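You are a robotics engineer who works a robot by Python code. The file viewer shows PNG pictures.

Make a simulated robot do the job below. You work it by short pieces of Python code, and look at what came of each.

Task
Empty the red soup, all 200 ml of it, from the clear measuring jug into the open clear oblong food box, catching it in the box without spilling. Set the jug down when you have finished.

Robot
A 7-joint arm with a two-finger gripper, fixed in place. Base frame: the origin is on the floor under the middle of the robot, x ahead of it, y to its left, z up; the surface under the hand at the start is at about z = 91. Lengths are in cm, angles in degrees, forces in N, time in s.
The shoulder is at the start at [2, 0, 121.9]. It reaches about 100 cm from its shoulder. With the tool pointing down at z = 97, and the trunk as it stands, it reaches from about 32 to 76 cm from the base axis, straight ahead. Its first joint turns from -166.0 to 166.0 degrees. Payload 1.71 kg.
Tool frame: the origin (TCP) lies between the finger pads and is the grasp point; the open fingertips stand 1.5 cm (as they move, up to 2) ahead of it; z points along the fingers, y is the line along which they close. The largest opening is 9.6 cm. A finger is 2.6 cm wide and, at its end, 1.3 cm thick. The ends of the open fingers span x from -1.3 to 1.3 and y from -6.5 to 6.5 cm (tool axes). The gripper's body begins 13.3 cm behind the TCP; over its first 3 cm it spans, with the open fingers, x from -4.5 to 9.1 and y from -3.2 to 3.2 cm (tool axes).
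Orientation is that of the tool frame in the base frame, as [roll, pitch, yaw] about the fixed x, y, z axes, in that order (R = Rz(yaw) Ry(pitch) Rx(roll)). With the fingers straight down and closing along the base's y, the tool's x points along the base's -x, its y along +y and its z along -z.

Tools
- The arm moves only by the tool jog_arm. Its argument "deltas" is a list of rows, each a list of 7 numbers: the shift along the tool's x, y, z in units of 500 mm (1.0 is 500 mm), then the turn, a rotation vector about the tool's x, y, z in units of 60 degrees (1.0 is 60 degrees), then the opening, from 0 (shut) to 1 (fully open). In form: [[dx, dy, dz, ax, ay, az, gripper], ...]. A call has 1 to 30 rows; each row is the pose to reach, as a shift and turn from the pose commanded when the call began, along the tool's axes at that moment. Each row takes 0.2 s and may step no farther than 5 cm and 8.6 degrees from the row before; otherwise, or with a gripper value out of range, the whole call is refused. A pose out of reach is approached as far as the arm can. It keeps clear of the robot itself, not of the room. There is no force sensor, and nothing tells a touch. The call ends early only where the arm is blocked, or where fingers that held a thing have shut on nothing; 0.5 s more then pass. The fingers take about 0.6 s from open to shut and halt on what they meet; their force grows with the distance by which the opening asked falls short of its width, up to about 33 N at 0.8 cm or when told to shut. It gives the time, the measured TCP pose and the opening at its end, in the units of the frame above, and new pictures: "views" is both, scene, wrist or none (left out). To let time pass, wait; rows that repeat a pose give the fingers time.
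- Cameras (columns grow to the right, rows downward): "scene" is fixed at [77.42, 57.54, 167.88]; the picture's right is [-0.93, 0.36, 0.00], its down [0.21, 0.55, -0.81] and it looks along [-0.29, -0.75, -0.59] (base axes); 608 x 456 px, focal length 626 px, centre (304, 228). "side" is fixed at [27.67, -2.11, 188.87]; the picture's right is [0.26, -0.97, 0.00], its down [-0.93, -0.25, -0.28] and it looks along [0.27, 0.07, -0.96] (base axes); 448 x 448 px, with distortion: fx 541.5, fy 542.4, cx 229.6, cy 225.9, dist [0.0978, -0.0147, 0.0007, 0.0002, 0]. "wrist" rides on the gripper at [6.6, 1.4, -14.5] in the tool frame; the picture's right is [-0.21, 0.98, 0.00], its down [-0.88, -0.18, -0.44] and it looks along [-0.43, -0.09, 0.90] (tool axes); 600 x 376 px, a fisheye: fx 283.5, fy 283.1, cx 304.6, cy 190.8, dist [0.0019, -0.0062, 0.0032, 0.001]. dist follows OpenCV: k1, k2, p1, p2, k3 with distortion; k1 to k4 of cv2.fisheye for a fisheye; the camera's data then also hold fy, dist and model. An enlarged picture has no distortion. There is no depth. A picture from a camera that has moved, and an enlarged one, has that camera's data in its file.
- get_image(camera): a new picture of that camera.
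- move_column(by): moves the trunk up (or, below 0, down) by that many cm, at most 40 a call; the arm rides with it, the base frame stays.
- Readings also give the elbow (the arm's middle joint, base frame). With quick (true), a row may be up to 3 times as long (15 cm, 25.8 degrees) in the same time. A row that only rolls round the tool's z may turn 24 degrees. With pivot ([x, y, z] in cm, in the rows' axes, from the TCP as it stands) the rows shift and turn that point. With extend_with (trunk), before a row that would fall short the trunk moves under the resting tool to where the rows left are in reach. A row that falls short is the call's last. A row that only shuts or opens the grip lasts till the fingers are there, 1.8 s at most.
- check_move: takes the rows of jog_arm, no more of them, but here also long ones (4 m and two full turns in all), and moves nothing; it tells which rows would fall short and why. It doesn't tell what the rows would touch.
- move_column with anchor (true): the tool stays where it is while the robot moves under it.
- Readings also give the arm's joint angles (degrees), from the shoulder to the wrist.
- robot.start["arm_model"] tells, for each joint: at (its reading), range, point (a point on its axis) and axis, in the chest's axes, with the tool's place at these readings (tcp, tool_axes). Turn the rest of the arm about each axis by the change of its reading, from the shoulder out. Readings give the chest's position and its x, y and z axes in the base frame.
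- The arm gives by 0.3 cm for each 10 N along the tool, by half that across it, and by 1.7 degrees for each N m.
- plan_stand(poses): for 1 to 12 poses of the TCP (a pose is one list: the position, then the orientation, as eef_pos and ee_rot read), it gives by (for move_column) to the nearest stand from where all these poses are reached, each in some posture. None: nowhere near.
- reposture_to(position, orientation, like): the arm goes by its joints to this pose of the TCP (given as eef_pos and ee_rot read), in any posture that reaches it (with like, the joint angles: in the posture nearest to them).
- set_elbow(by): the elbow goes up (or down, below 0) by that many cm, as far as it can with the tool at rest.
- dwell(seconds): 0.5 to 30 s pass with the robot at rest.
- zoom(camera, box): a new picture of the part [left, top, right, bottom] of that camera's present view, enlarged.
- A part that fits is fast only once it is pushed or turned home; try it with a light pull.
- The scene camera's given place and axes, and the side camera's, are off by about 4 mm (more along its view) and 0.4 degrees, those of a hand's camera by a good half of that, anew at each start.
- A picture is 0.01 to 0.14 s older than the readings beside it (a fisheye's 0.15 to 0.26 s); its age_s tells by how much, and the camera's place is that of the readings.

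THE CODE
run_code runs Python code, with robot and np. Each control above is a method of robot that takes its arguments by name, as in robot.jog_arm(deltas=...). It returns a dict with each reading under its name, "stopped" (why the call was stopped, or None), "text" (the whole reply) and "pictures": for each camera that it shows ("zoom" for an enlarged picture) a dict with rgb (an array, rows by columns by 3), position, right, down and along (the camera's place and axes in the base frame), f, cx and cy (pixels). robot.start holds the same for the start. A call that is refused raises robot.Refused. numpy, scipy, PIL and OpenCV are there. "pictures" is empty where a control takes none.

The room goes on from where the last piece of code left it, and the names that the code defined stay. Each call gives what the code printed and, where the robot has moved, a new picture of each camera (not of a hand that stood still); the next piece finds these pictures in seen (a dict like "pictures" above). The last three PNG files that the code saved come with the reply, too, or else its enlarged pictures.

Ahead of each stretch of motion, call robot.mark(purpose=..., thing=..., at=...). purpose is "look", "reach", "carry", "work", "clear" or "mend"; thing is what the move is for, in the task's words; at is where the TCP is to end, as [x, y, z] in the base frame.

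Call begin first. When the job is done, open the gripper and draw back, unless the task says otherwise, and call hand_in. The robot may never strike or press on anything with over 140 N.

Request:
begin()

```text
The code runs in /workdir/runs/start0.
t: 0.0
eef_pos: [41.03, 24.28, 120.9]
ee_rot: [180.0, 0.1, 180.0]
finger_gap: 9.59
joint angles: [-34.5, 12.6, -1.3, 106.6, -0.2, 60.0, 33.3]
elbow: [12.53, 7.08, 160.24]
trunk travel left (down, up): [-29.9, 8.7]
chest position: [2.01, -0.05, 121.94]
chest axes: [[0.9999, -0.0001, -0.0166], [0.0001, 1.0, -0.0001], [0.0166, 0.0001, 0.9999]]
at 0 s; pictures: scene, wrist, side
```

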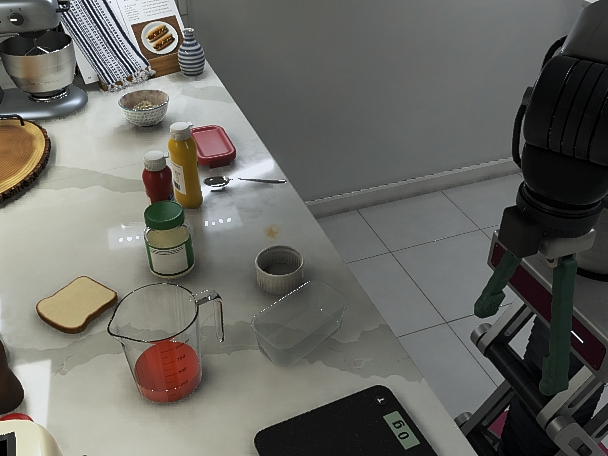

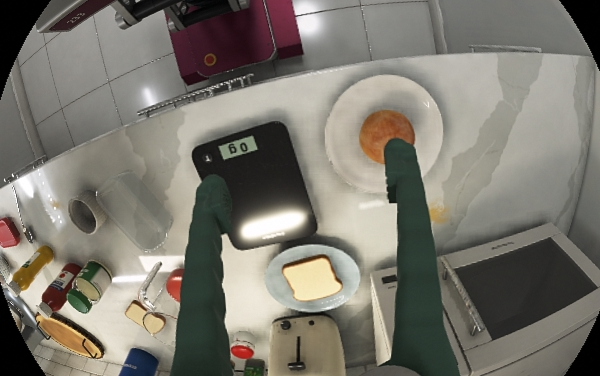

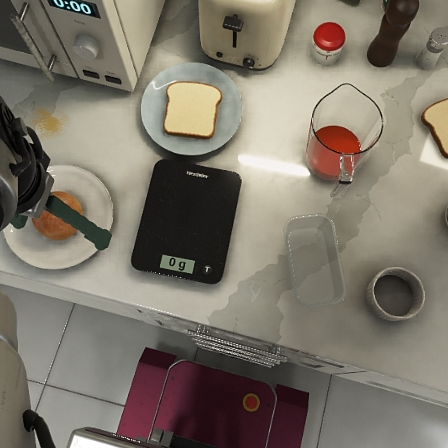

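```python
import json
print(robot.start.keys())
print(robot.start['arm_model'])
for k,v in robot.start['pictures'].items():
    print(k,{a:b for a,b in v.items() if a!='rgb'})
z1=robot.zoom(camera='scene',box=[90,265,250,415])
z2=robot.zoom(camera='side',box=[285,70,405,200])
z3=robot.zoom(camera='scene',box=[230,255,370,385])
for z in (z1,z2,z3):
    print(z['text']); print({a:(b if a!='rgb' else b.shape) for a,b in z['pictures']['zoom'].items()})
```

```text
dict_keys(['stopped', 'text', 't', 'eef_pos', 'ee_rot', 'finger_gap', 'joint angles', 'elbow', 'trunk travel left (down, up)', 'chest position', 'chest axes', 'pictures', 'arm_model'])
{'at': [-34.47, 12.58, -1.29, 106.62, -0.2, 60.02, 33.29], 'range': [[-164.0, 164.0], [-84.0, 118.0], [-147.0, 147.0], [2.0, 147.0], [-164.0, 164.0], [-115.0, 115.0], [-172.0, 172.0]], 'point': [[0.26, -0.01, -16.89], [-0.02, -0.01, 0.05], [1.95, 1.48, 11.87], [9.72, 7.01, 38.66], [19.21, 13.2, 36.92], [36.18, 24.12, 26.0], [36.41, 24.13, 19.0]], 'axis': [[0.0166, 0.0001, -0.9999], [-0.566, 0.8244, -0.0093], [0.1634, 0.1232, 0.9788], [-0.5476, 0.8366, -0.0139], [0.7396, 0.4762, -0.4757], [-0.549, 0.8357, -0.017], [0.0323, 0.0009, -0.9995]], 'slides': [False, False, False, False, False, False, False], 'tcp': [37.01, 24.14, 0.31], 'tool_axes': [[-0.9995, -0.0003, -0.0323], [-0.0004, 1.0, 0.0009], [0.0323, 0.0009, -0.9995]]}
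scene {'position': array([ 77.42,  57.54, 167.88]), 'right': array([-0.9328,  0.3605,  0.    ]), 'down': array([ 0.2139,  0.5533, -0.805 ]), 'along': array([-0.2902, -0.7509, -0.5932]), 'f': 626.4, 'cx': 304.0, 'cy': 228.0, 'age_s': 0.02}
wrist {'position': array([ 34.3 ,  25.6 , 135.43]), 'right': array([0.2053, 0.9787, 0.0017]), 'down': array([ 0.8766, -0.1846,  0.4444]), 'along': array([ 0.4353, -0.0898, -0.8958]), 'f': 283.5, 'cx': 304.6, 'cy': 190.8, 'fy': 283.1, 'dist': array([ 0.0019, -0.0062,  0.0032,  0.001 ]), 'model': 'fisheye', 'age_s': 0.228}
side {'position': array([ 27.67,  -2.11, 188.87]), 'right': array([ 0.2617, -0.9652,  0.    ]), 'down': array([-0.9268, -0.2513, -0.2792]), 'along': array([ 0.2695,  0.0731, -0.9602]), 'f': 541.5, 'cx': 229.6, 'cy': 225.9, 'fy': 542.4, 'dist': array([ 0.0978, -0.0147,  0.0007,  0.0002,  0.    ]), 'model': 'radial', 'age_s': 0.022}
3.04 times; it has an f, cx and cy of its own
{'position': array([ 77.42,  57.54, 167.88]), 'right': array([-0.9328,  0.3605,  0.    ]), 'down': array([ 0.2139,  0.5533, -0.805 ]), 'along': array([-0.2902, -0.7509, -0.5932]), 'f': 1904.3, 'cx': 711.4, 'cy': -112.5, 'age_s': 0.02, 'rgb': (456, 608, 3)}
3.48 times; it has an f, cx and cy of its own
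{'position': array([ 27.67,  -2.11, 188.87]), 'right': array([ 0.2617, -0.9652,  0.    ]), 'down': array([-0.9268, -0.2513, -0.2792]), 'along': array([ 0.2695,  0.0731, -0.9602]), 'f': 1884.3, 'cx': -173.9, 'cy': 537.2, 'age_s': 0.022, 'rgb': (448, 448, 3)}
3.51 times; it has an f, cx and cy of its own
{'position': array([ 77.42,  57.54, 167.88]), 'right': array([-0.9328,  0.3605,  0.    ]), 'down': array([ 0.2139,  0.5533, -0.805 ]), 'along': array([-0.2902, -0.7509, -0.5932]), 'f': 2197.3, 'cx': 318.0, 'cy': -94.7, 'age_s': 0.02, 'rgb': (456, 608, 3)}
at 0 s; pictures: 002_zoom.png, 003_zoom.png, 004_zoom.png
```

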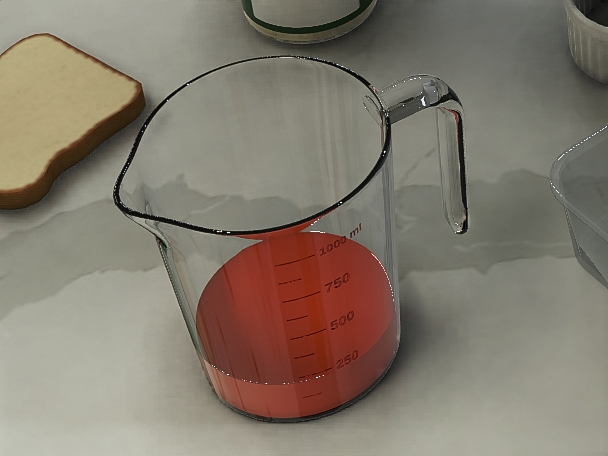

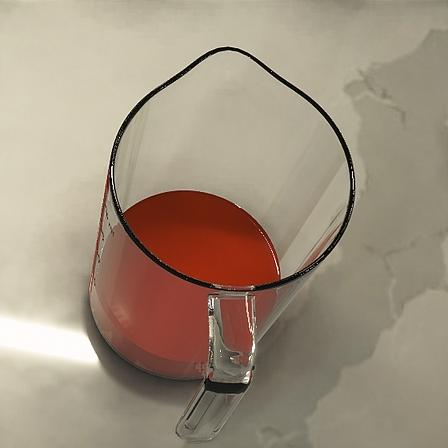

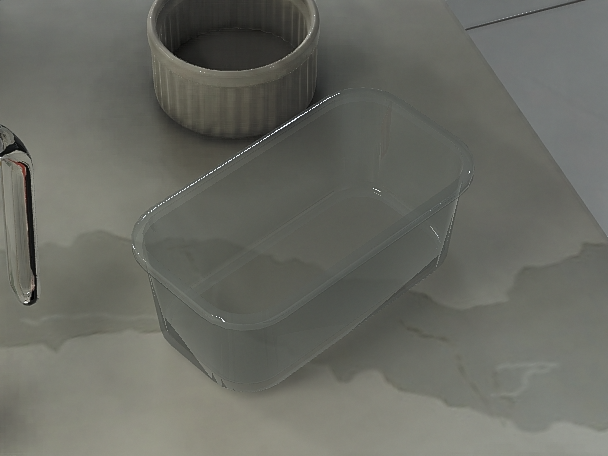

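```python
import cv2
from PIL import Image
from scipy.spatial.transform import Rotation as Rot
Z1=z1['pictures']['zoom'];Z2=z2['pictures']['zoom'];Z3=z3['pictures']['zoom']
Z4=robot.zoom(camera='side',box=[260,200,375,315])['pictures']['zoom']
Z5=robot.zoom(camera='scene',box=[165,278,265,353])['pictures']['zoom']
Z6=robot.zoom(camera='side',box=[305,125,380,200])['pictures']['zoom']
def ray(c,u,v):
    m=c.get('model')
    K=np.array([[c['f'],0,c['cx']],[0,c.get('fy',c['f']),c['cy']],[0,0,1.]])
    p=np.array([[[u,v]]],float)
    if m=='fisheye': x,y=cv2.fisheye.undistortPoints(p,K,np.array(c['dist']))[0,0]
    elif m=='radial': x,y=cv2.undistortPoints(p,K,np.array(c['dist']))[0,0]
    else: x,y=(u-c['cx'])/c['f'],(v-c['cy'])/c['f']
    d=x*np.array(c['right'])+y*np.array(c['down'])+np.array(c['along'])
    return np.array(c['position']),d/np.linalg.norm(d)
def proj(c,P):
    P=np.atleast_2d(np.array(P,float))-c['position']
    Q=np.stack([P@c['right'],P@c['down'],P@c['along']],1)
    K=np.array([[c['f'],0,c['cx']],[0,c.get('fy',c['f']),c['cy']],[0,0,1.]])
    m=c.get('model')
    if m=='fisheye': return cv2.fisheye.projectPoints(Q[None],np.zeros(3),np.zeros(3),K,np.array(c['dist']))[0][0]
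    return cv2.projectPoints(Q,np.zeros(3),np.zeros(3),K,np.array(c['dist']) if m=='radial' else None)[0][:,0]
def tri(*obs):
    A=np.zeros((3,3));b=np.zeros(3);rs=[]
    for c,u,v in obs:
        o,d=ray(c,u,v);M=np.eye(3)-np.outer(d,d);A+=M;b+=M@o;rs.append((o,M))
    P=np.linalg.solve(A,b)
    return P.round(2),[round(float(np.linalg.norm(M@(P-o))),2) for o,M in rs]
def onz(c,u,v,z):
    o,d=ray(c,u,v);return o+d*(z-o[2])/d[2]
print('spout',tri((Z1,115,198),(Z2,226,48)))
print('handle bottom',tri((Z1,460,232),(Z2,195,438)))
print('handle root',tri((Z1,385,107),(Z2,233,290)))
```

```text
spout (array([ 80.5 ,  -8.35, 106.1 ]), [0.08, 0.08])
handle bottom (array([ 64.65, -12.35,  94.02]), [0.09, 0.09])
handle root (array([ 67.96, -11.23, 105.15]), [0.29, 0.29])
at 0 s; pictures: 005_zoom.png, 006_zoom.png, 007_zoom.png
```

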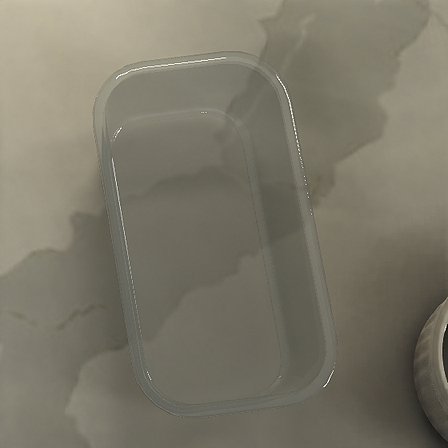

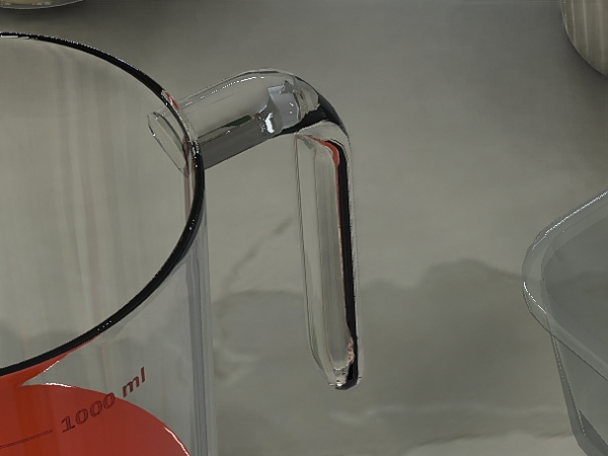

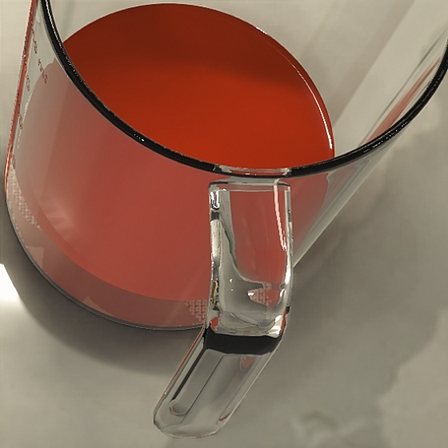

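```python
from scipy.optimize import least_squares
def darkest(c,u,v,r=4):
    g=c['rgb'].astype(float).sum(2); g=cv2.GaussianBlur(g,(0,0),1.0)
    s=g[v-r:v+r+1,u-r:u+r+1]; i,j=np.unravel_index(s.argmin(),s.shape); return u-r+j,v-r+i
p1=[darkest(Z1,*p) for p in [(294,57),(388,130),(375,170),(330,210),(245,233),(200,78),(360,77),(290,225),(240,62)]]
p2=[darkest(Z2,*p) for p in [(111,170),(135,238),(190,280),(280,284),(330,247),(353,190),(335,130),(119,138),(118,208)]]
def circ(P):
    P=np.array(P)[:,:2];A=np.c_[2*P,np.ones(len(P))];s=np.linalg.lstsq(A,(P**2).sum(1),rcond=None)[0]
    r=np.sqrt(s[2]+s[0]**2+s[1]**2);return s[:2].round(2),round(r,2),np.abs(np.linalg.norm(P-s[:2],axis=1)-r).max().round(2)
for z in (105,105.5,106,106.5):
    print(z,circ([onz(Z1,*p,z) for p in p1]),circ([onz(Z2,*p,z) for p in p2]))
b1=[(215,393),(245,414),(290,422),(340,410),(380,382),(398,350)]
b2=[(90,305),(105,342),(135,367),(170,378),(195,379)]
for z in (90.5,91,91.5):
    print(z,circ([onz(Z1,*p,z) for p in b1]),circ([onz(Z2,*p,z) for p in b2]))
# box rim
r3=[(132,245),(145,215),(240,155),(325,99),(360,88),(395,96),(440,128),(470,157),(472,180),(450,203),(350,272),(280,320),(245,330),(210,322),(150,276)]
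r4=[(94,110),(105,80),(130,65),(230,51),(265,60),(290,92),(315,220),(337,350),(330,385),(300,404),(195,417),(160,410),(135,380),(115,250)]
for z in (96,97,98):
    for c,r in((Z3,r3),(Z4,r4)):
        P=np.array([onz(c,*p,z) for p in r])[:,:2].astype(np.float32)
        print(z,cv2.minAreaRect(P))
print('handle knee',tri((Z5,325,108),(Z6,240,342)))
print('handle bottom',tri((Z5,340,385),(Z6,185,432)))
print('handle root',tri((Z5,176,122),(Z6,250,183)))
```

```text
105 (array([ 73.7 , -10.99]), np.float64(5.94), np.float64(0.04)) (array([ 74.18, -10.1 ]), np.float64(5.92), np.float64(0.07))
105.5 (array([ 73.73, -10.44]), np.float64(5.89), np.float64(0.04)) (array([ 73.9 , -10.05]), np.float64(5.88), np.float64(0.07))
106 (array([73.76, -9.9 ]), np.float64(5.85), np.float64(0.04)) (array([ 73.62, -10.  ]), np.float64(5.85), np.float64(0.07))
106.5 (array([73.79, -9.35]), np.float64(5.8), np.float64(0.04)) (array([73.35, -9.95]), np.float64(5.81), np.float64(0.07))
90.5 (array([ 73.58, -11.04]), np.float64(5.03), np.float64(0.03)) (array([ 74.15, -10.07]), np.float64(5.01), np.float64(0.04))
91 (array([ 73.61, -10.59]), np.float64(5.0), np.float64(0.02)) (array([ 73.91, -10.03]), np.float64(4.98), np.float64(0.04))
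91.5 (array([ 73.63, -10.15]), np.float64(4.97), np.float64(0.02)) (array([73.68, -9.99]), np.float64(4.96), np.float64(0.04))
96 ((51.148311614990234, -11.841885566711426), (16.618576049804688, 9.277484893798828), 22.931554794311523)
96 ((51.84191131591797, -10.983333587646484), (16.398109436035156, 9.12541389465332), 22.018863677978516)
97 ((51.5138053894043, -10.87663745880127), (16.387378692626953, 9.148416519165039), 22.93155288696289)
97 ((51.58163070678711, -10.887787818908691), (16.221542358398438, 9.027153015136719), 22.018844604492188)
98 ((51.87929916381836, -9.911392211914062), (16.15618133544922, 9.019344329833984), 22.93154525756836)
98 ((51.32135009765625, -10.792240142822266), (16.04496955871582, 8.9288911819458), 22.01884651184082)
handle knee (array([ 64.11, -12.33, 103.55]), [0.14, 0.14])
handle bottom (array([ 64.66, -12.34,  94.01]), [0.03, 0.03])
handle root (array([ 68.  , -11.38, 105.25]), [0.05, 0.05])
at 0 s; pictures: none, as the robot has not moved
```

```python
Z7=robot.zoom(camera='scene',box=[440,220,608,410])['pictures']['zoom']
Z8=robot.zoom(camera='side',box=[0,140,130,270])['pictures']['zoom']
Z9=robot.zoom(camera='wrist',box=[160,110,460,298])['pictures']['zoom']
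```

```text
at 0 s; pictures: 008_zoom.png, 009_zoom.png, 010_zoom.png
```

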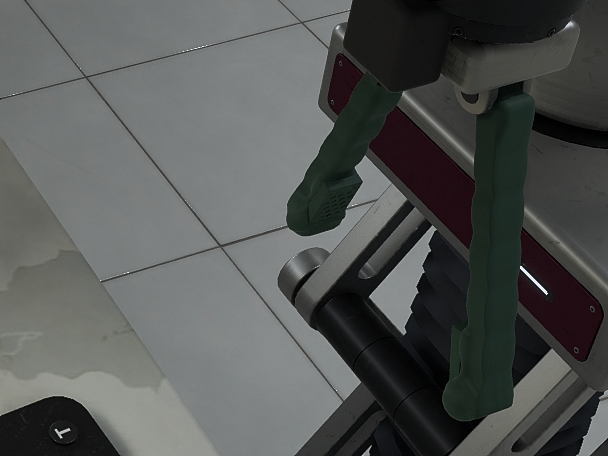

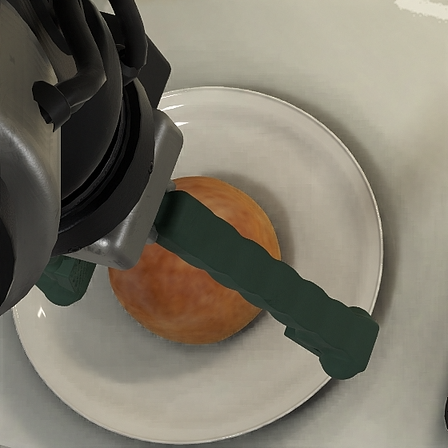

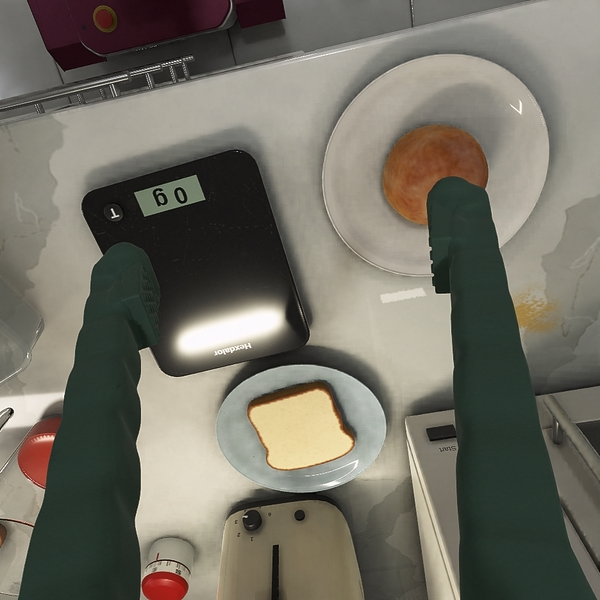

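```python
Z10=robot.zoom(camera='wrist',box=[105,245,215,325])['pictures']['zoom']
Z11=robot.zoom(camera='scene',box=[455,255,545,325])['pictures']['zoom']
Z12=robot.zoom(camera='scene',box=[510,335,600,405])['pictures']['zoom']
```

```text
at 0 s; pictures: 011_zoom.png, 012_zoom.png, 013_zoom.png
```

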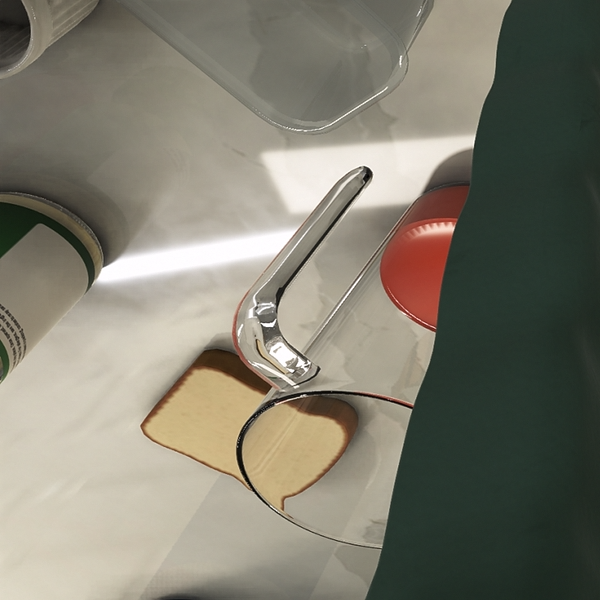

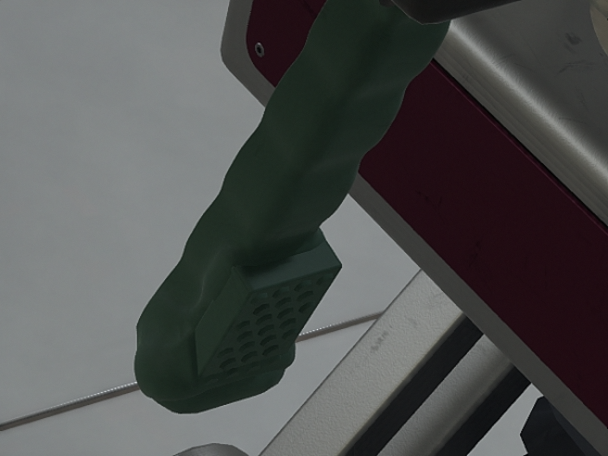

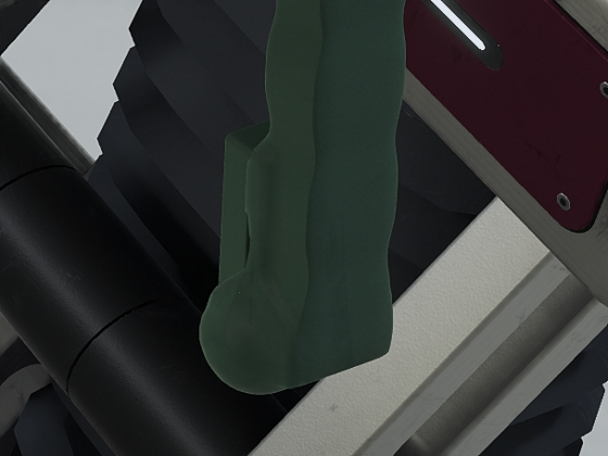

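```python
JC=np.array([73.7,-9.97,91.0]); JY=14.0
def uv(y): 
    a=np.radians(y); return np.array([np.cos(a),np.sin(a),0]),np.array([-np.sin(a),np.cos(a),0])
er,et=uv(JY)
def ortho(c,t=0,s=40,r=(-13,-3),z=(1,17)):
    R,H=np.meshgrid(np.arange(r[0],r[1],1/s),np.arange(z[1],z[0],-1/s))
    P=JC+R.reshape(-1,1)*er+t*et+H.reshape(-1,1)*np.array([0,0,1])
    q=proj(c,P).reshape(*R.shape,2).astype(np.float32)
    im=cv2.remap(c['rgb'],q[...,0],q[...,1],cv2.INTER_CUBIC).copy()
    for i in range(r[0],r[1]):
        for j in range(z[0],z[1]):
            cv2.circle(im,(int((i-r[0])*s),int((z[1]-j)*s)),1,(0,255,255),-1)
        cv2.putText(im,str(i),(int((i-r[0])*s)-8,12),0,0.35,(255,255,0))
    for j in range(z[0],z[1]): cv2.putText(im,str(j),(2,int((z[1]-j)*s)),0,0.35,(255,255,0))
    return im
Image.fromarray(np.hstack([ortho(Z5),ortho(Z10)])).save('o.png')
for u,v in [(209,190),(290,190),(208,325),(287,330)]:
    P=onz(Z6,u,v,105 if v<300 else 104)-JC;print(P@er,P@et)
for u,v in [(155,420),(222,428)]:
    P=onz(Z6,u,v,94.3)-JC;print(P@er,P@et)
S=robot.start['pictures']['scene'];D=robot.start['pictures']['side'];W=robot.start['pictures']['wrist']
print('ramekin',tri((S,279,260),(D,398,293)))
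print('jar top',tri((S,164,212),(W,78,303)),onz(S,172,268,91))
print('ketchup',onz(S,161,203,91),'mustard',onz(S,189,203,91),tri((S,180,128),(W,14,286)))
print('bread',onz(S,77,303,92))
print('pepper',onz(D,383,55,91),'timer',onz(D,325,52,91),'toaster',onz(D,240,68,91))
print('scale',[onz(D,*p,93).round(1) for p in [(158,158),(242,172),(222,285),(131,270)]])
print('edge',[onz(D,*p,91).round(1) for p in [(0,272),(200,322),(440,385)]])
# pad
for p in [(250,293),(341,265),(199,375),(295,340)]:
    o,d=ray(Z11,*p)
    for y in (-4.3,-4.8):
        P=o+d*((24.28+y)-o[1])/d[1]; print(p,y,(P-[41.03,24.28,120.9]).round(2))
```

```text
-6.039195369694505 1.144744816689515
-5.993057317392794 -1.1139749989783863
-9.674508804431017 1.1094051768583018
-9.77845862113517 -1.0858497433334084
-9.052950766681482 0.8359351742917772
-9.27165972620193 -1.21700446646933
ramekin (array([ 49.89, -25.98,  95.92]), [0.11, 0.11])
jar top (array([ 67.75, -36.58, 103.92]), [0.19, 0.19]) [ 67.88175814 -36.86394293  91.        ]
ketchup [ 65.66486488 -59.65347153  91.        ] mustard [ 59.95153075 -57.44543448  91.        ] (array([ 59.64, -59.29, 107.73]), [0.5, 0.5])
bread [ 85.50184561 -32.1727125   92.        ]
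pepper [ 98.23848538 -15.32754395  91.        ] timer [96.00936828 -3.82260157 91.        ] toaster [88.01263638 12.05904515 91.        ]
scale [array([64. , 21.9, 93. ]), array([65.5,  5.7, 93. ]), array([43.6,  3.6, 93. ]), array([42. , 20.1, 93. ])]
edge [array([35.9, 43.1, 91. ]), array([36.6,  5.8, 91. ]), array([ 37.4, -36.5,  91. ])]
(250, 293) -4.3 [ 1.04 -4.3   2.52]
(250, 293) -4.8 [ 0.57 -4.8   1.93]
(341, 265) -4.3 [-0.67 -4.3   2.55]
(341, 265) -4.8 [-1.16 -4.8   1.96]
(199, 375) -4.3 [ 1.68 -4.3   0.95]
(199, 375) -4.8 [ 1.22 -4.8   0.33]
(295, 340) -4.3 [-0.11 -4.3   1.1 ]
(295, 340) -4.8 [-0.6  -4.8   0.49]
at 0 s; pictures: o.png
```

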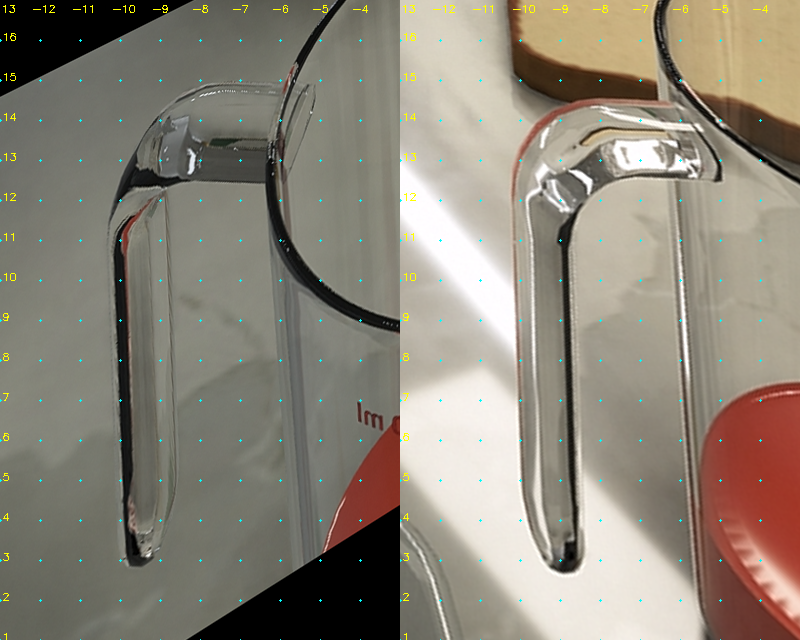

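```python
from scipy.spatial.transform import Slerp
UP=np.array([0,0,1.])
def Rrpy(r): return Rot.from_euler('xyz',r,degrees=True)
cmdP=np.array(robot.start['eef_pos'],float); cmdR=Rrpy(robot.start['ee_rot'])
def rows(poses):
    out=[]
    for P,R,g in poses:
        out.append([*(cmdR.inv().apply(P-cmdP)/50),*((cmdR.inv()*R).as_rotvec(degrees=True)/60),g])
    return [[float(x) for x in r] for r in out]
def jugR(yaw,tilt): return Rot.from_euler('z',yaw,degrees=True)*Rot.from_euler('y',tilt,degrees=True)
def gripR(al):
    a=np.radians(al); z=np.array([0,-np.cos(a),-np.sin(a)]); x=np.array([0,-np.sin(a),np.cos(a)])
    return Rot.from_matrix(np.c_[x,np.cross(z,x),z])
GP=np.array([-9.45,0,8.8]); LIP=np.array([7.0,0,15.0])
BC=np.array([51.55,-10.9,97.0]); BY=22.5
def pour_pose(lip,yaw,tilt,al):
    J=jugR(yaw,tilt); return lip+J.apply(GP-LIP), J*gripR(al)
for al in (15,25,35):
    G=JC+jugR(JY,0).apply(GP); RG=jugR(JY,0)*gripR(al)
    ps=[(G-RG.apply([0,0,8]),RG,.3),(G,RG,.3),(G+9*UP,RG,0)]
    for tilt,back,h in [(25,-10,15),(45,0,8),(65,2,3.3),(80,2,2.5),(95,2,2),(105,2,2),(115,2,2),(125,2,2)]:
        ps.append((*pour_pose(BC-back*uv(BY)[0]+h*UP,BY,tilt,al),0))
    print(al,[p[0].round(1).tolist() for p in ps])
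    print(robot.check_move(deltas=rows(ps)))
```

```text
15 [[62.7, -4.8, 101.9], [64.5, -12.3, 99.8], [64.5, -12.3, 108.8], [44.6, -13.8, 113.3], [36.8, -17.0, 112.2], [38.1, -16.5, 112.6], [41.4, -15.1, 114.6], [45.3, -13.5, 115.9], [48.1, -12.3, 116.5], [50.9, -11.2, 116.5], [53.7, -10.0, 116.0]]
{'stopped': None, 'text': 'would fall short: row 8, 9, 10, 11 (row 8: joint 4 at its end (1 is at the shoulder); short by 1.3 cm and 111.0 degrees; another posture of the arm reaches the last pose; with extend_with the robot looks for a place from which the rows are in reach)', 'would fall short': 'row 8, 9, 10, 11 (row 8: joint 4 at its end (1 is at the shoulder); short by 1.3 cm and 111.0 degrees; another posture of the arm reaches the last pose; with extend_with the robot looks for a place from which the rows are in reach)', 'pictures': {}}
25 [[62.8, -5.2, 103.2], [64.5, -12.3, 99.8], [64.5, -12.3, 108.8], [44.6, -13.8, 113.3], [36.8, -17.0, 112.2], [38.1, -16.5, 112.6], [41.4, -15.1, 114.6], [45.3, -13.5, 115.9], [48.1, -12.3, 116.5], [50.9, -11.2, 116.5], [53.7, -10.0, 116.0]]
{'stopped': None, 'text': 'would fall short: row 8, 9, 10 (row 8: joint 4 at its end (1 is at the shoulder); short by 1.4 cm and 118.0 degrees; another posture of the arm reaches the last pose; with extend_with the robot looks for a place from which the rows are in reach)', 'would fall short': 'row 8, 9, 10 (row 8: joint 4 at its end (1 is at the shoulder); short by 1.4 cm and 118.0 degrees; another posture of the arm reaches the last pose; with extend_with the robot looks for a place from which the rows are in reach)', 'pictures': {}}
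35 [[62.9, -5.9, 104.4], [64.5, -12.3, 99.8], [64.5, -12.3, 108.8], [44.6, -13.8, 113.3], [36.8, -17.0, 112.2], [38.1, -16.5, 112.6], [41.4, -15.1, 114.6], [45.3, -13.5, 115.9], [48.1, -12.3, 116.5], [50.9, -11.2, 116.5], [53.7, -10.0, 116.0]]
{'stopped': None, 'text': 'every row is in reach', 'every row is in reach': '', 'pictures': {}}
at 0 s; pictures: scene, wrist, side
```

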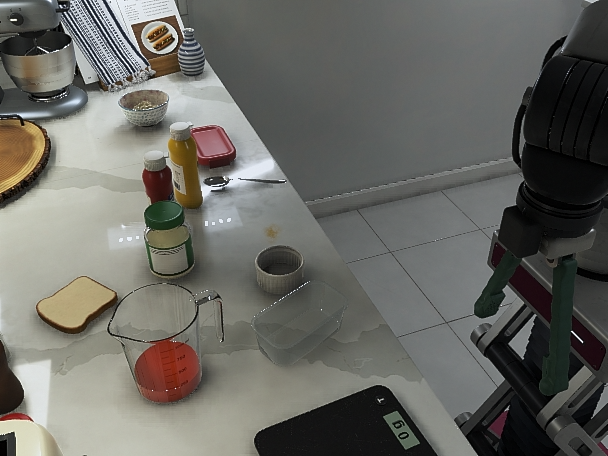

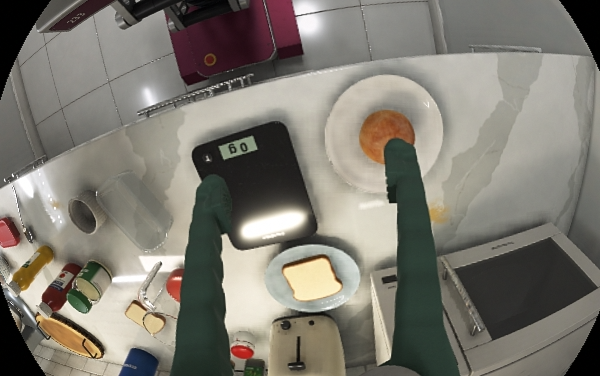

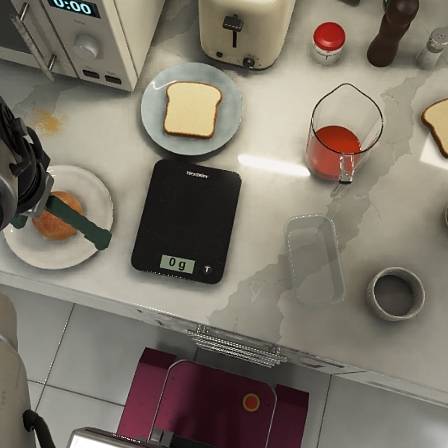

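```python
AM=robot.start['arm_model']
q0=np.array(AM['at']); RNG=np.array(AM['range']); PT=np.array(AM['point']); AX=np.array(AM['axis']); AX/=np.linalg.norm(AX,axis=1)[:,None]
CH=np.array(robot.start['chest position']); CA=np.array(robot.start['chest axes']).T
def fk(q,full=False):
    R=np.eye(3);t=np.zeros(3);pts=[];axs=[]
    for i in range(7):
        pts.append(CH+CA@(R@PT[i]+t));axs.append(CA@R@AX[i])
        Ri=Rot.from_rotvec(AX[i]*np.radians(q[i]-q0[i])).as_matrix()
        t=t+R@(PT[i]-Ri@PT[i]);R=R@Ri
    P=CH+CA@(R@np.array(AM['tcp'])+t);Rt=Rot.from_matrix(CA@R@np.array(AM['tool_axes']).T)
    return (P,Rt,np.array(pts),np.array(axs)) if full else (P,Rt)
print(fk(q0)[0],fk(q0)[1].as_euler('xyz',degrees=True))
def ik(q,P,R,null=0.0,it=12):
    q=q.copy()
    for k in range(it):
        p,r,pts,axs=fk(q,True)
        e=np.r_[(P-p)/30,(R*r.inv()).as_rotvec()]
        J=np.r_[np.cross(axs,p-pts).T/30,axs.T]
        Jp=J.T@np.linalg.inv(J@J.T+1e-4*np.eye(6))
        dq=Jp@e
        if k<3 and null:
            u=(q-RNG.mean(1))/((RNG[:,1]-RNG[:,0])/2); dq+=(np.eye(7)-Jp@J)@(-null*u**5)
        q+=np.degrees(dq)
    return q
def sim(ps,null=0,q=None):
    q=q0.copy() if q is None else np.array(q,float);P0,R0=cmdP,cmdR;out=[]
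    for P,R,g in ps:
        n=int(max(np.linalg.norm(P-P0)/3,np.degrees((R0.inv()*R).magnitude())/6,1))+1
        sl=Slerp([0,1],Rot.concatenate([R0,R]))
        for s in np.linspace(0,1,n+1)[1:]: q=ik(q,P0+s*(P-P0),sl(s),null,6)
        out.append(q.copy());P0,R0=P,R
    return np.array(out)
np.set_printoptions(suppress=True,linewidth=150)
for flip in (0,180):
  for al in (25,35):
    F=Rot.from_euler('z',flip,degrees=True)
    G=JC+jugR(JY,0).apply(GP); RG=jugR(JY,0)*gripR(al)
    ps=[(G-RG.apply([0,0,8]),RG,.3),(G,RG,.3),(G+9*UP,RG,0)]
    for tilt,back,h in [(25,-10,15),(45,0,8),(65,2,3.3),(80,2,2.5),(95,2,2),(105,2,2),(115,2,2),(125,2,2)]:
        ps.append((*pour_pose(BC-back*uv(BY)[0]+h*UP,BY,tilt,al),0))
    ps=[(P,R*F,g) for P,R,g in ps]
    print(flip,al,robot.check_move(deltas=rows(ps))['text'])
    print(np.hstack([sim(ps,0),sim(ps,0.05)]).round(0))
```

```text
[ 39.023859  24.08633  121.633189] [ 179.95415683    0.89982549 -179.98637383]
0 25 would fall short: row 8, 9, 10 (row 8: joint 4 at its end (1 is at the shoulder); short by 1.4 cm and 118.0 degrees; another posture of the arm reaches the last pose; with extend_with the robot looks for a place from which the rows are in reach)
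[[ -25.   58.  -11.   89.  -66.   65.  -38.  -26.   59.  -13.   89.  -64.   63.  -39.]
 [ -19.   63.  -14.   88.  -70.   58.  -36.  -21.   63.  -16.   88.  -68.   57.  -37.]
 [ -19.   53.  -13.   90.  -69.   61.  -44.  -21.   53.  -16.   90.  -67.   59.  -45.]
 [ -26.   33.  -15.  129.  -77.   62.  -49.  -30.   34.  -19.  129.  -76.   60.  -49.]
 [ -26.   35.  -15.  139.  -77.   65.  -57.  -30.   36.  -20.  139.  -76.   63.  -57.]
 [ -26.   41.  -14.  132.  -72.   73.  -77.  -30.   42.  -19.  132.  -70.   70.  -78.]
 [ -26.   44.  -14.  124.  -69.   81.  -96.  -30.   45.  -19.  124.  -67.   78.  -98.]
 [ -26.   49.  -14.  115.  -69.   88. -114.  -31.   50.  -19.  115.  -67.   85. -115.]
 [ -26.   52.  -14.  109.  -71.   93. -125.  -31.   53.  -20.  109.  -68.   88. -127.]
 [ -26.   56.  -14.  104.  -73.   96. -137.  -31.   57.  -21.  104.  -69.   91. -138.]
 [ -26.   60.  -14.   98.  -75.   99. -148.  -31.   62.  -22.   98.  -71.   93. -150.]]
0 35 every row is in reach
[[ -20.   53.   -8.   90.  -61.   59.  -45.  -21.   53.  -10.   90.  -60.   58.  -46.]
 [ -15.   58.  -11.   89.  -65.   52.  -44.  -16.   58.  -12.   89.  -64.   51.  -44.]
 [ -14.   49.  -10.   90.  -62.   56.  -52.  -15.   49.  -11.   90.  -61.   55.  -53.]
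 [ -20.   29.  -10.  125.  -68.   60.  -60.  -22.   29.  -13.  125.  -67.   59.  -61.]
 [ -19.   32.  -11.  133.  -68.   65.  -68.  -22.   32.  -14.  133.  -67.   64.  -69.]
 [ -20.   40.  -10.  125.  -63.   76.  -86.  -22.   41.  -13.  125.  -62.   75.  -87.]
 [ -20.   45.  -10.  116.  -62.   87. -102.  -23.   46.  -14.  116.  -61.   85. -103.]
 [ -21.   51.  -10.  106.  -63.   96. -118.  -25.   52.  -15.  106.  -61.   93. -119.]
 [ -21.   56.  -10.  100.  -66.  102. -128.  -26.   57.  -17.  100.  -63.   97. -130.]
 [ -22.   60.  -11.   94.  -69.  106. -139.  -27.   61.  -18.   94.  -65.  101. -141.]
 [ -22.   65.  -11.   89.  -73.  109. -150.  -28.   67.  -20.   89.  -68.  103. -152.]]
180 25 every row is in reach
[[-44.  67. -43.  89. -35.  47. 125. -45.  68. -45.  89. -33.  46. 123.]
 [-37.  72. -45.  88. -37.  40. 126. -39.  73. -47.  88. -33.  38. 123.]
 [-38.  62. -46.  90. -39.  43. 119. -40.  64. -50.  90. -34.  41. 116.]
 [-58.  49. -57. 129. -57.  34. 116. -62.  53. -63. 129. -49.  30. 109.]
 [-58.  52. -56. 139. -62.  36. 109. -62.  57. -62. 139. -55.  30. 102.]
 [-53.  54. -49. 132. -57.  48.  89. -57.  58. -54. 132. -53.  43.  85.]
 [-50.  55. -45. 124. -56.  59.  72. -54.  58. -50. 124. -52.  55.  68.]
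 [-47.  58. -43. 115. -56.  68.  55. -51.  61. -48. 115. -52.  64.  52.]
 [-46.  61. -41. 109. -57.  73.  45. -49.  64. -46. 109. -54.  70.  42.]
 [-44.  64. -40. 104. -59.  77.  35. -47.  67. -45. 104. -55.  74.  32.]
 [-43.  68. -39.  98. -61.  81.  25. -46.  70. -44.  98. -57.  77.  23.]]
180 35 every row is in reach
[[-40.  61. -42.  90. -29.  43. 115. -41.  61. -43.  90. -28.  43. 114.]
 [-34.  66. -42.  89. -30.  36. 115. -35.  67. -44.  89. -28.  35. 113.]
 [-34.  56. -43.  90. -32.  41. 109. -36.  58. -46.  90. -28.  40. 106.]
 [-52.  41. -52. 125. -48.  39. 102. -54.  43. -56. 125. -43.  36.  98.]
 [-51.  44. -51. 133. -52.  42.  95. -54.  47. -55. 133. -47.  39.  91.]
 [-46.  50. -44. 125. -48.  56.  79. -49.  53. -48. 125. -45.  53.  76.]
 [-44.  54. -41. 116. -48.  68.  64. -46.  56. -45. 116. -45.  65.  62.]
 [-42.  59. -39. 106. -49.  78.  50. -44.  61. -43. 106. -47.  75.  48.]
 [-40.  63. -38. 100. -52.  84.  41. -43.  65. -43. 100. -49.  81.  38.]
 [-39.  67. -37.  94. -55.  88.  31. -42.  70. -42.  94. -51.  85.  29.]
 [-38.  72. -37.  89. -58.  92.  22. -41.  74. -42.  89. -54.  88.  20.]]
at 0 s; pictures: scene, wrist, side
```

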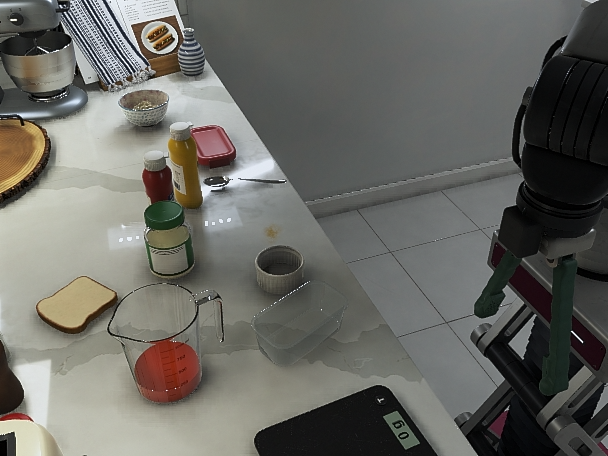

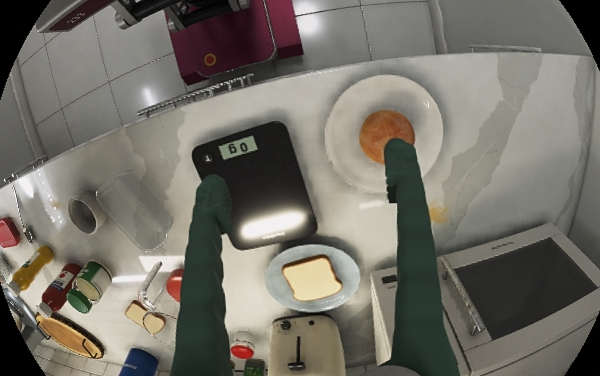

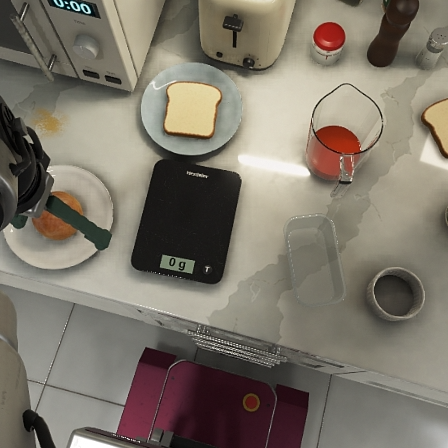

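```python
AL=25; cmdG=1.0
def ease(n):
    s=np.arange(1,n+1)/n; return 3*s**2-2*s**3
def go(poses,views='none'):
    global cmdP,cmdR,cmdG,last
    r=robot.jog_arm(deltas=rows(poses),views=views)
    cmdP,cmdR,cmdG=np.array(poses[-1][0]),poses[-1][1],poses[-1][2]
    last=r; print(r['stopped'],r['text']); return r
def line(P,R,g,n):
    sl=Slerp([0,1],Rot.concatenate([cmdR,R]))
    return [(cmdP+s*(P-cmdP),sl(s),cmdG+(g-cmdG)*min(1,(i+1)/(0.6*n))) for i,s in enumerate(ease(n))]
G=JC+jugR(JY,0).apply(GP); RG=jugR(JY,0)*gripR(AL)
PRE=G-RG.apply([0,0,6])
ps=line(PRE,RG,0.29,22)
c=robot.check_move(deltas=rows(ps));print(c['text'])
if 'every row' in c['text']:
    robot.mark(purpose='reach',thing='clear measuring jug',at=G.round(1).tolist())
    go(ps)
```

```text
every row is in reach
None t: 5.4
eef_pos: [63.03, -7.11, 102.31]
ee_rot: [179.5, -64.9, -75.8]
finger_gap: 2.9
joint angles: [-24.6, 56.6, -12.4, 93.8, -67.4, 62.0, -34.7]
elbow: [34.94, 13.77, 141.08]
joints allow a turn about the tool's z of: [300.0, -140.0]
trunk travel left (down, up): [-29.9, 8.7]
chest position: [2.01, -0.06, 121.94]
chest axes: [[0.9999, -0.0001, -0.0165], [0.0001, 1.0, 0.0], [0.0165, 0.0, 0.9999]]
at 5 s; pictures: scene, wrist, side
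```

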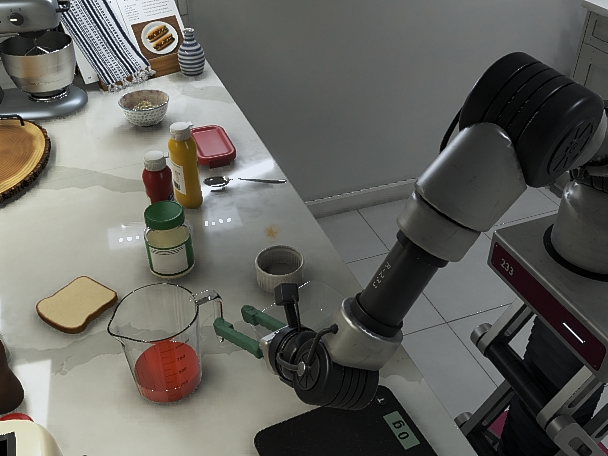

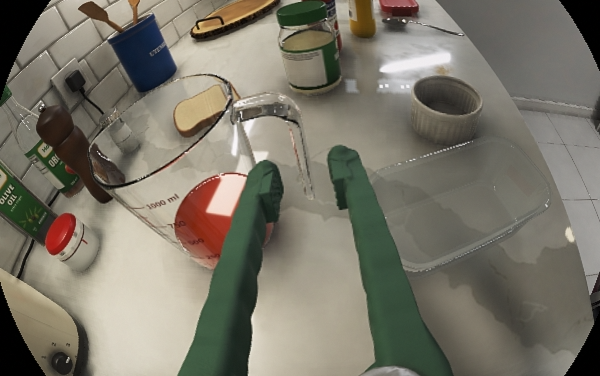

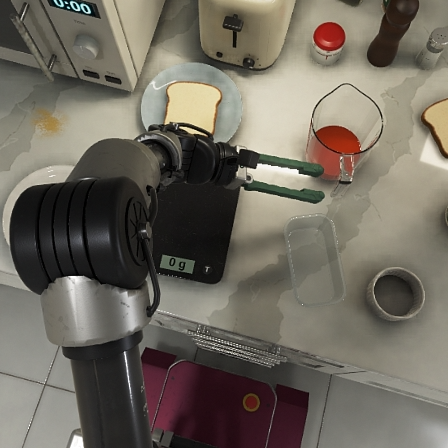

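```python
def meas(r=None):
    r=r or last; return np.array(r['eef_pos']),Rrpy(r['ee_rot'])
def jugpts():
    a=np.radians(np.arange(0,360,8))
    rim=np.c_[5.85*np.cos(a),5.85*np.sin(a),15+0*a]; base=np.c_[5*np.cos(a),5*np.sin(a),0.3+0*a]
    bar=np.array([[-9.4-(h-3)*0.02,0,h] for h in np.arange(3,12.1,0.5)]+[[r,0,13.7] for r in np.arange(-8.5,-5.9,.5)])
    return np.vstack([rim,base,bar,LIP])
def boxpts():
    e,t=uv(BY);return np.array([BC+a*e+b*t for a in np.linspace(-8.15,8.15,21) for b in (-4.55,4.55)]+[BC+a*e+b*t for b in np.linspace(-4.55,4.55,11) for a in (-8.15,8.15)])
def overlay(c,sets,name):
    im=c['rgb'].copy()
    for P,col in sets:
        for u,v in proj(c,P):
            if abs(u)<5000 and abs(v)<5000: cv2.circle(im,(int(round(u)),int(round(v))),1,col,-1)
    Image.fromarray(im).save(name)
P,R=meas(); print(P-cmdP,(cmdR.inv()*R).as_rotvec(degrees=True))
fing=np.array([P+R.apply([0,y,z]) for y in (-1.45,1.45) for z in np.arange(-2,2.1,.5)])
A=robot.zoom(camera='wrist',box=[190,70,400,240])['pictures']['zoom']
B=robot.zoom(camera='side',box=[280,125,375,220])['pictures']['zoom']
C=robot.zoom(camera='scene',box=[170,275,290,365])['pictures']['zoom']
for c,n in((A,'a.png'),(B,'b.png'),(C,'c.png')):
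    overlay(c,[(JC+jugR(JY,0).apply(jugpts()),(0,255,255)),(fing,(255,255,0)),(boxpts(),(255,0,255))],n)
```

```text
[-0.1851712  -0.13015752 -0.02570957] [-0.31881203 -0.09962954 -0.08511741]
at 5 s; pictures: a.png, b.png, c.png
```

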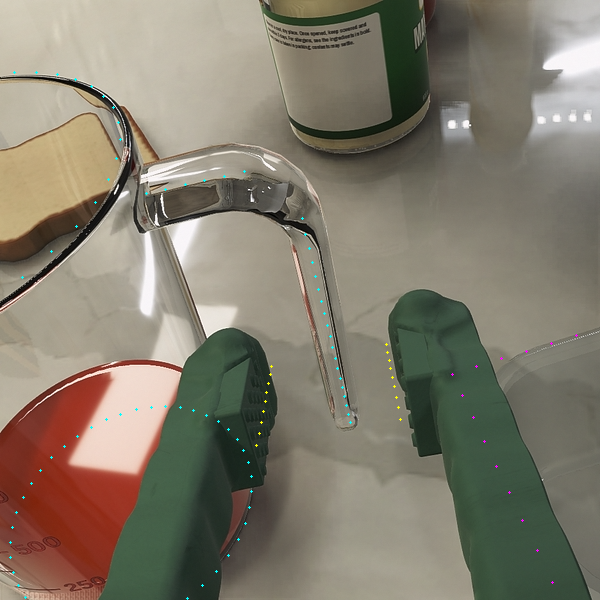

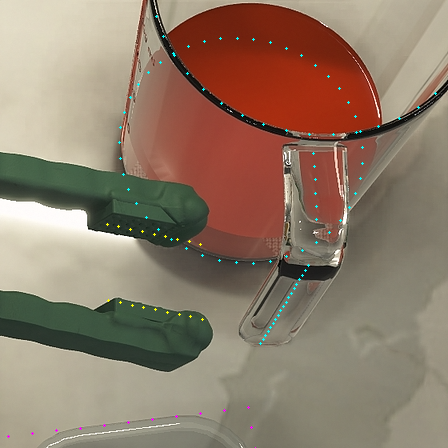

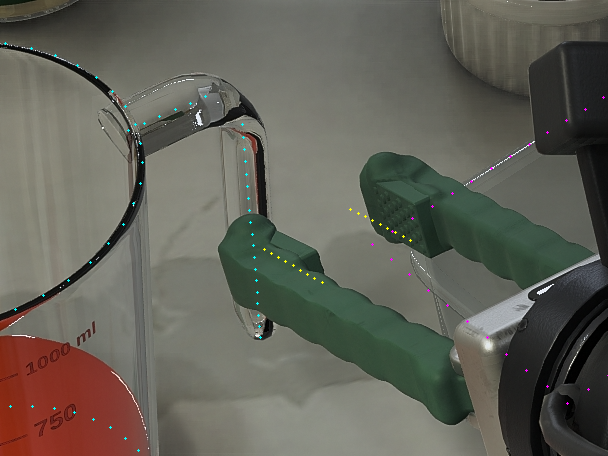

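```python
G2=G+0.3*er+RG.apply([0,0,0.2])+0.1*UP
robot.mark(purpose='reach',thing='clear measuring jug',at=G2.round(1).tolist())
ps=line(G2,RG,0.29,7)+[(G2,RG,0.16),(G2,RG,0.0)]
go(ps)
P,R=meas(); print(P-cmdP,(cmdR.inv()*R).as_rotvec(degrees=True))
JPg,JRg=R.inv().apply(JC-P),R.inv()*jugR(JY,0)
A=robot.zoom(camera='wrist',box=[20,60,420,376])['pictures']['zoom']
B=robot.zoom(camera='side',box=[280,70,410,200])['pictures']['zoom']
C=robot.zoom(camera='scene',box=[90,265,290,415])['pictures']['zoom']
for c,n in((A,'a.png'),(B,'b.png'),(C,'c.png')):
    overlay(c,[(JC+jugR(JY,0).apply(jugpts()),(0,255,255))],n)
```

```text
None t: 8.0
eef_pos: [64.79, -12.62, 99.83]
ee_rot: [-179.8, -65.0, -76.1]
finger_gap: 0.68
joint angles: [-20.4, 60.0, -15.1, 92.5, -71.5, 56.4, -33.1]
elbow: [36.63, 12.07, 138.95]
joints allow a turn about the tool's z of: [300.0, -130.0]
trunk travel left (down, up): [-29.9, 8.7]
chest position: [2.03, -0.06, 121.94]
chest axes: [[0.9999, -0.0001, -0.0167], [0.0001, 1.0, 0.0], [0.0167, 0.0, 0.9999]]
[-0.07564524 -0.26053734  0.01452365] [0.10936921 0.00007376 0.04226176]
at 8 s; pictures: scene, wrist, side, a.png, b.png, c.png
```

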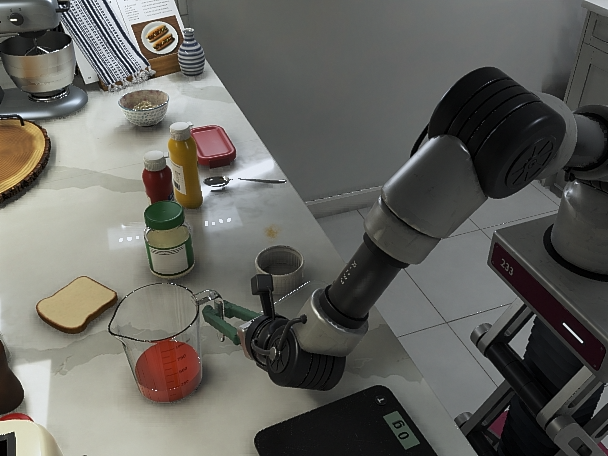

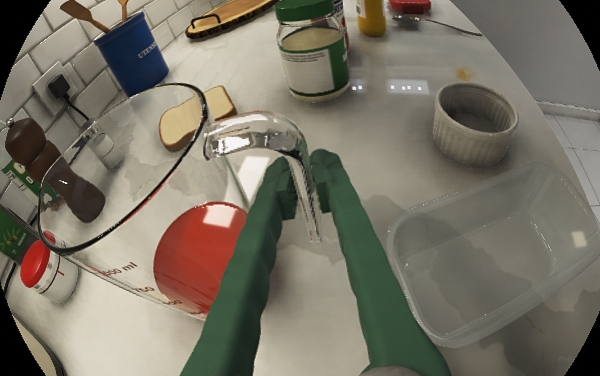

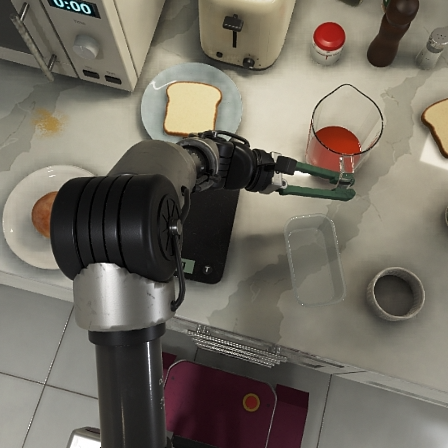

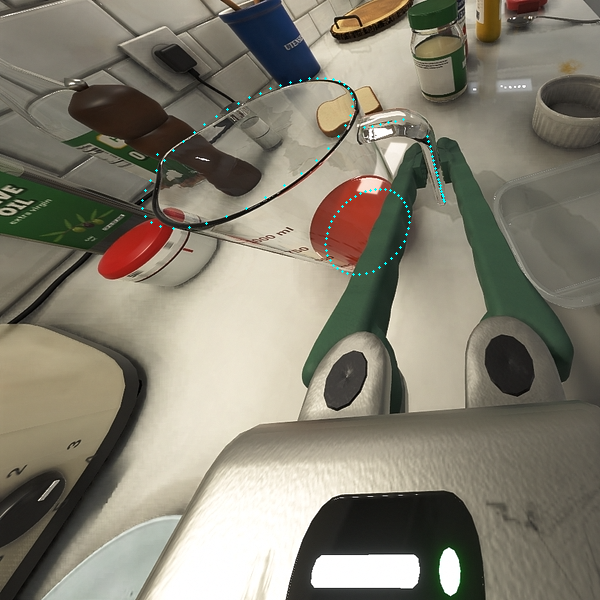

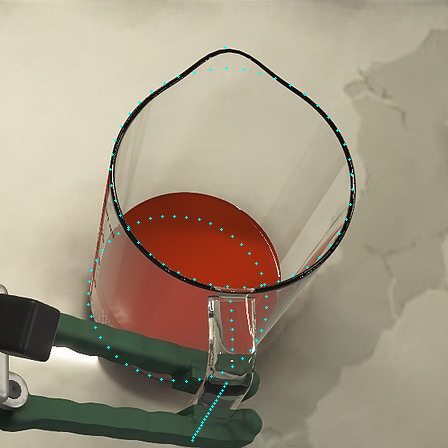

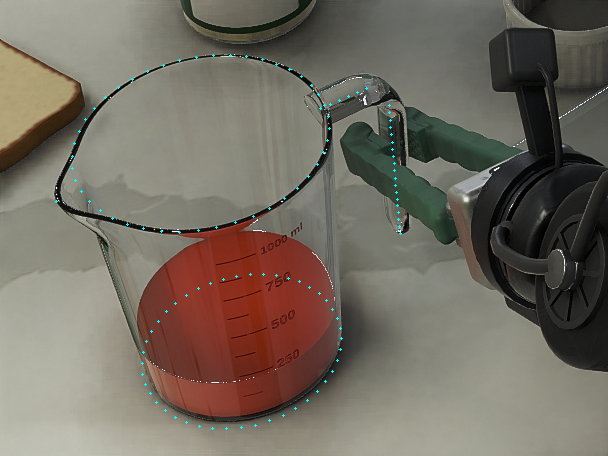

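```python
Wg=seen['wrist']
robot.mark(purpose='carry',thing='clear measuring jug',at=(G2+4*UP).round(1).tolist())
go(line(G2+4*UP,RG,0.0,7))
P,R=meas(); print(P-cmdP,(cmdR.inv()*R).as_rotvec(degrees=True))
B=robot.zoom(camera='side',box=[280,60,420,200])['pictures']['zoom']
C=robot.zoom(camera='scene',box=[80,240,300,415])['pictures']['zoom']
for c,n in((B,'b.png'),(C,'c.png')):
    overlay(c,[(P+R.apply(JPg+JRg.apply(jugpts())),(0,255,255))],n)
```

```text
None t: 9.7
eef_pos: [64.75, -12.49, 103.81]
ee_rot: [179.1, -64.9, -75.2]
finger_gap: 0.61
joint angles: [-20.5, 55.4, -15.0, 93.8, -70.5, 57.7, -37.0]
elbow: [35.34, 11.28, 141.65]
joints allow a turn about the tool's z of: [300.0, -130.0]
trunk travel left (down, up): [-29.9, 8.7]
chest position: [2.06, -0.05, 121.94]
chest axes: [[0.9999, -0.0001, -0.017], [0.0001, 1.0, -0.0001], [0.017, 0.0001, 0.9999]]
[-0.11564524 -0.13053734 -0.00547635] [-0.17524615 -0.09733435 -0.33950004]
at 10 s; pictures: scene, wrist, side, b.png, c.png
```

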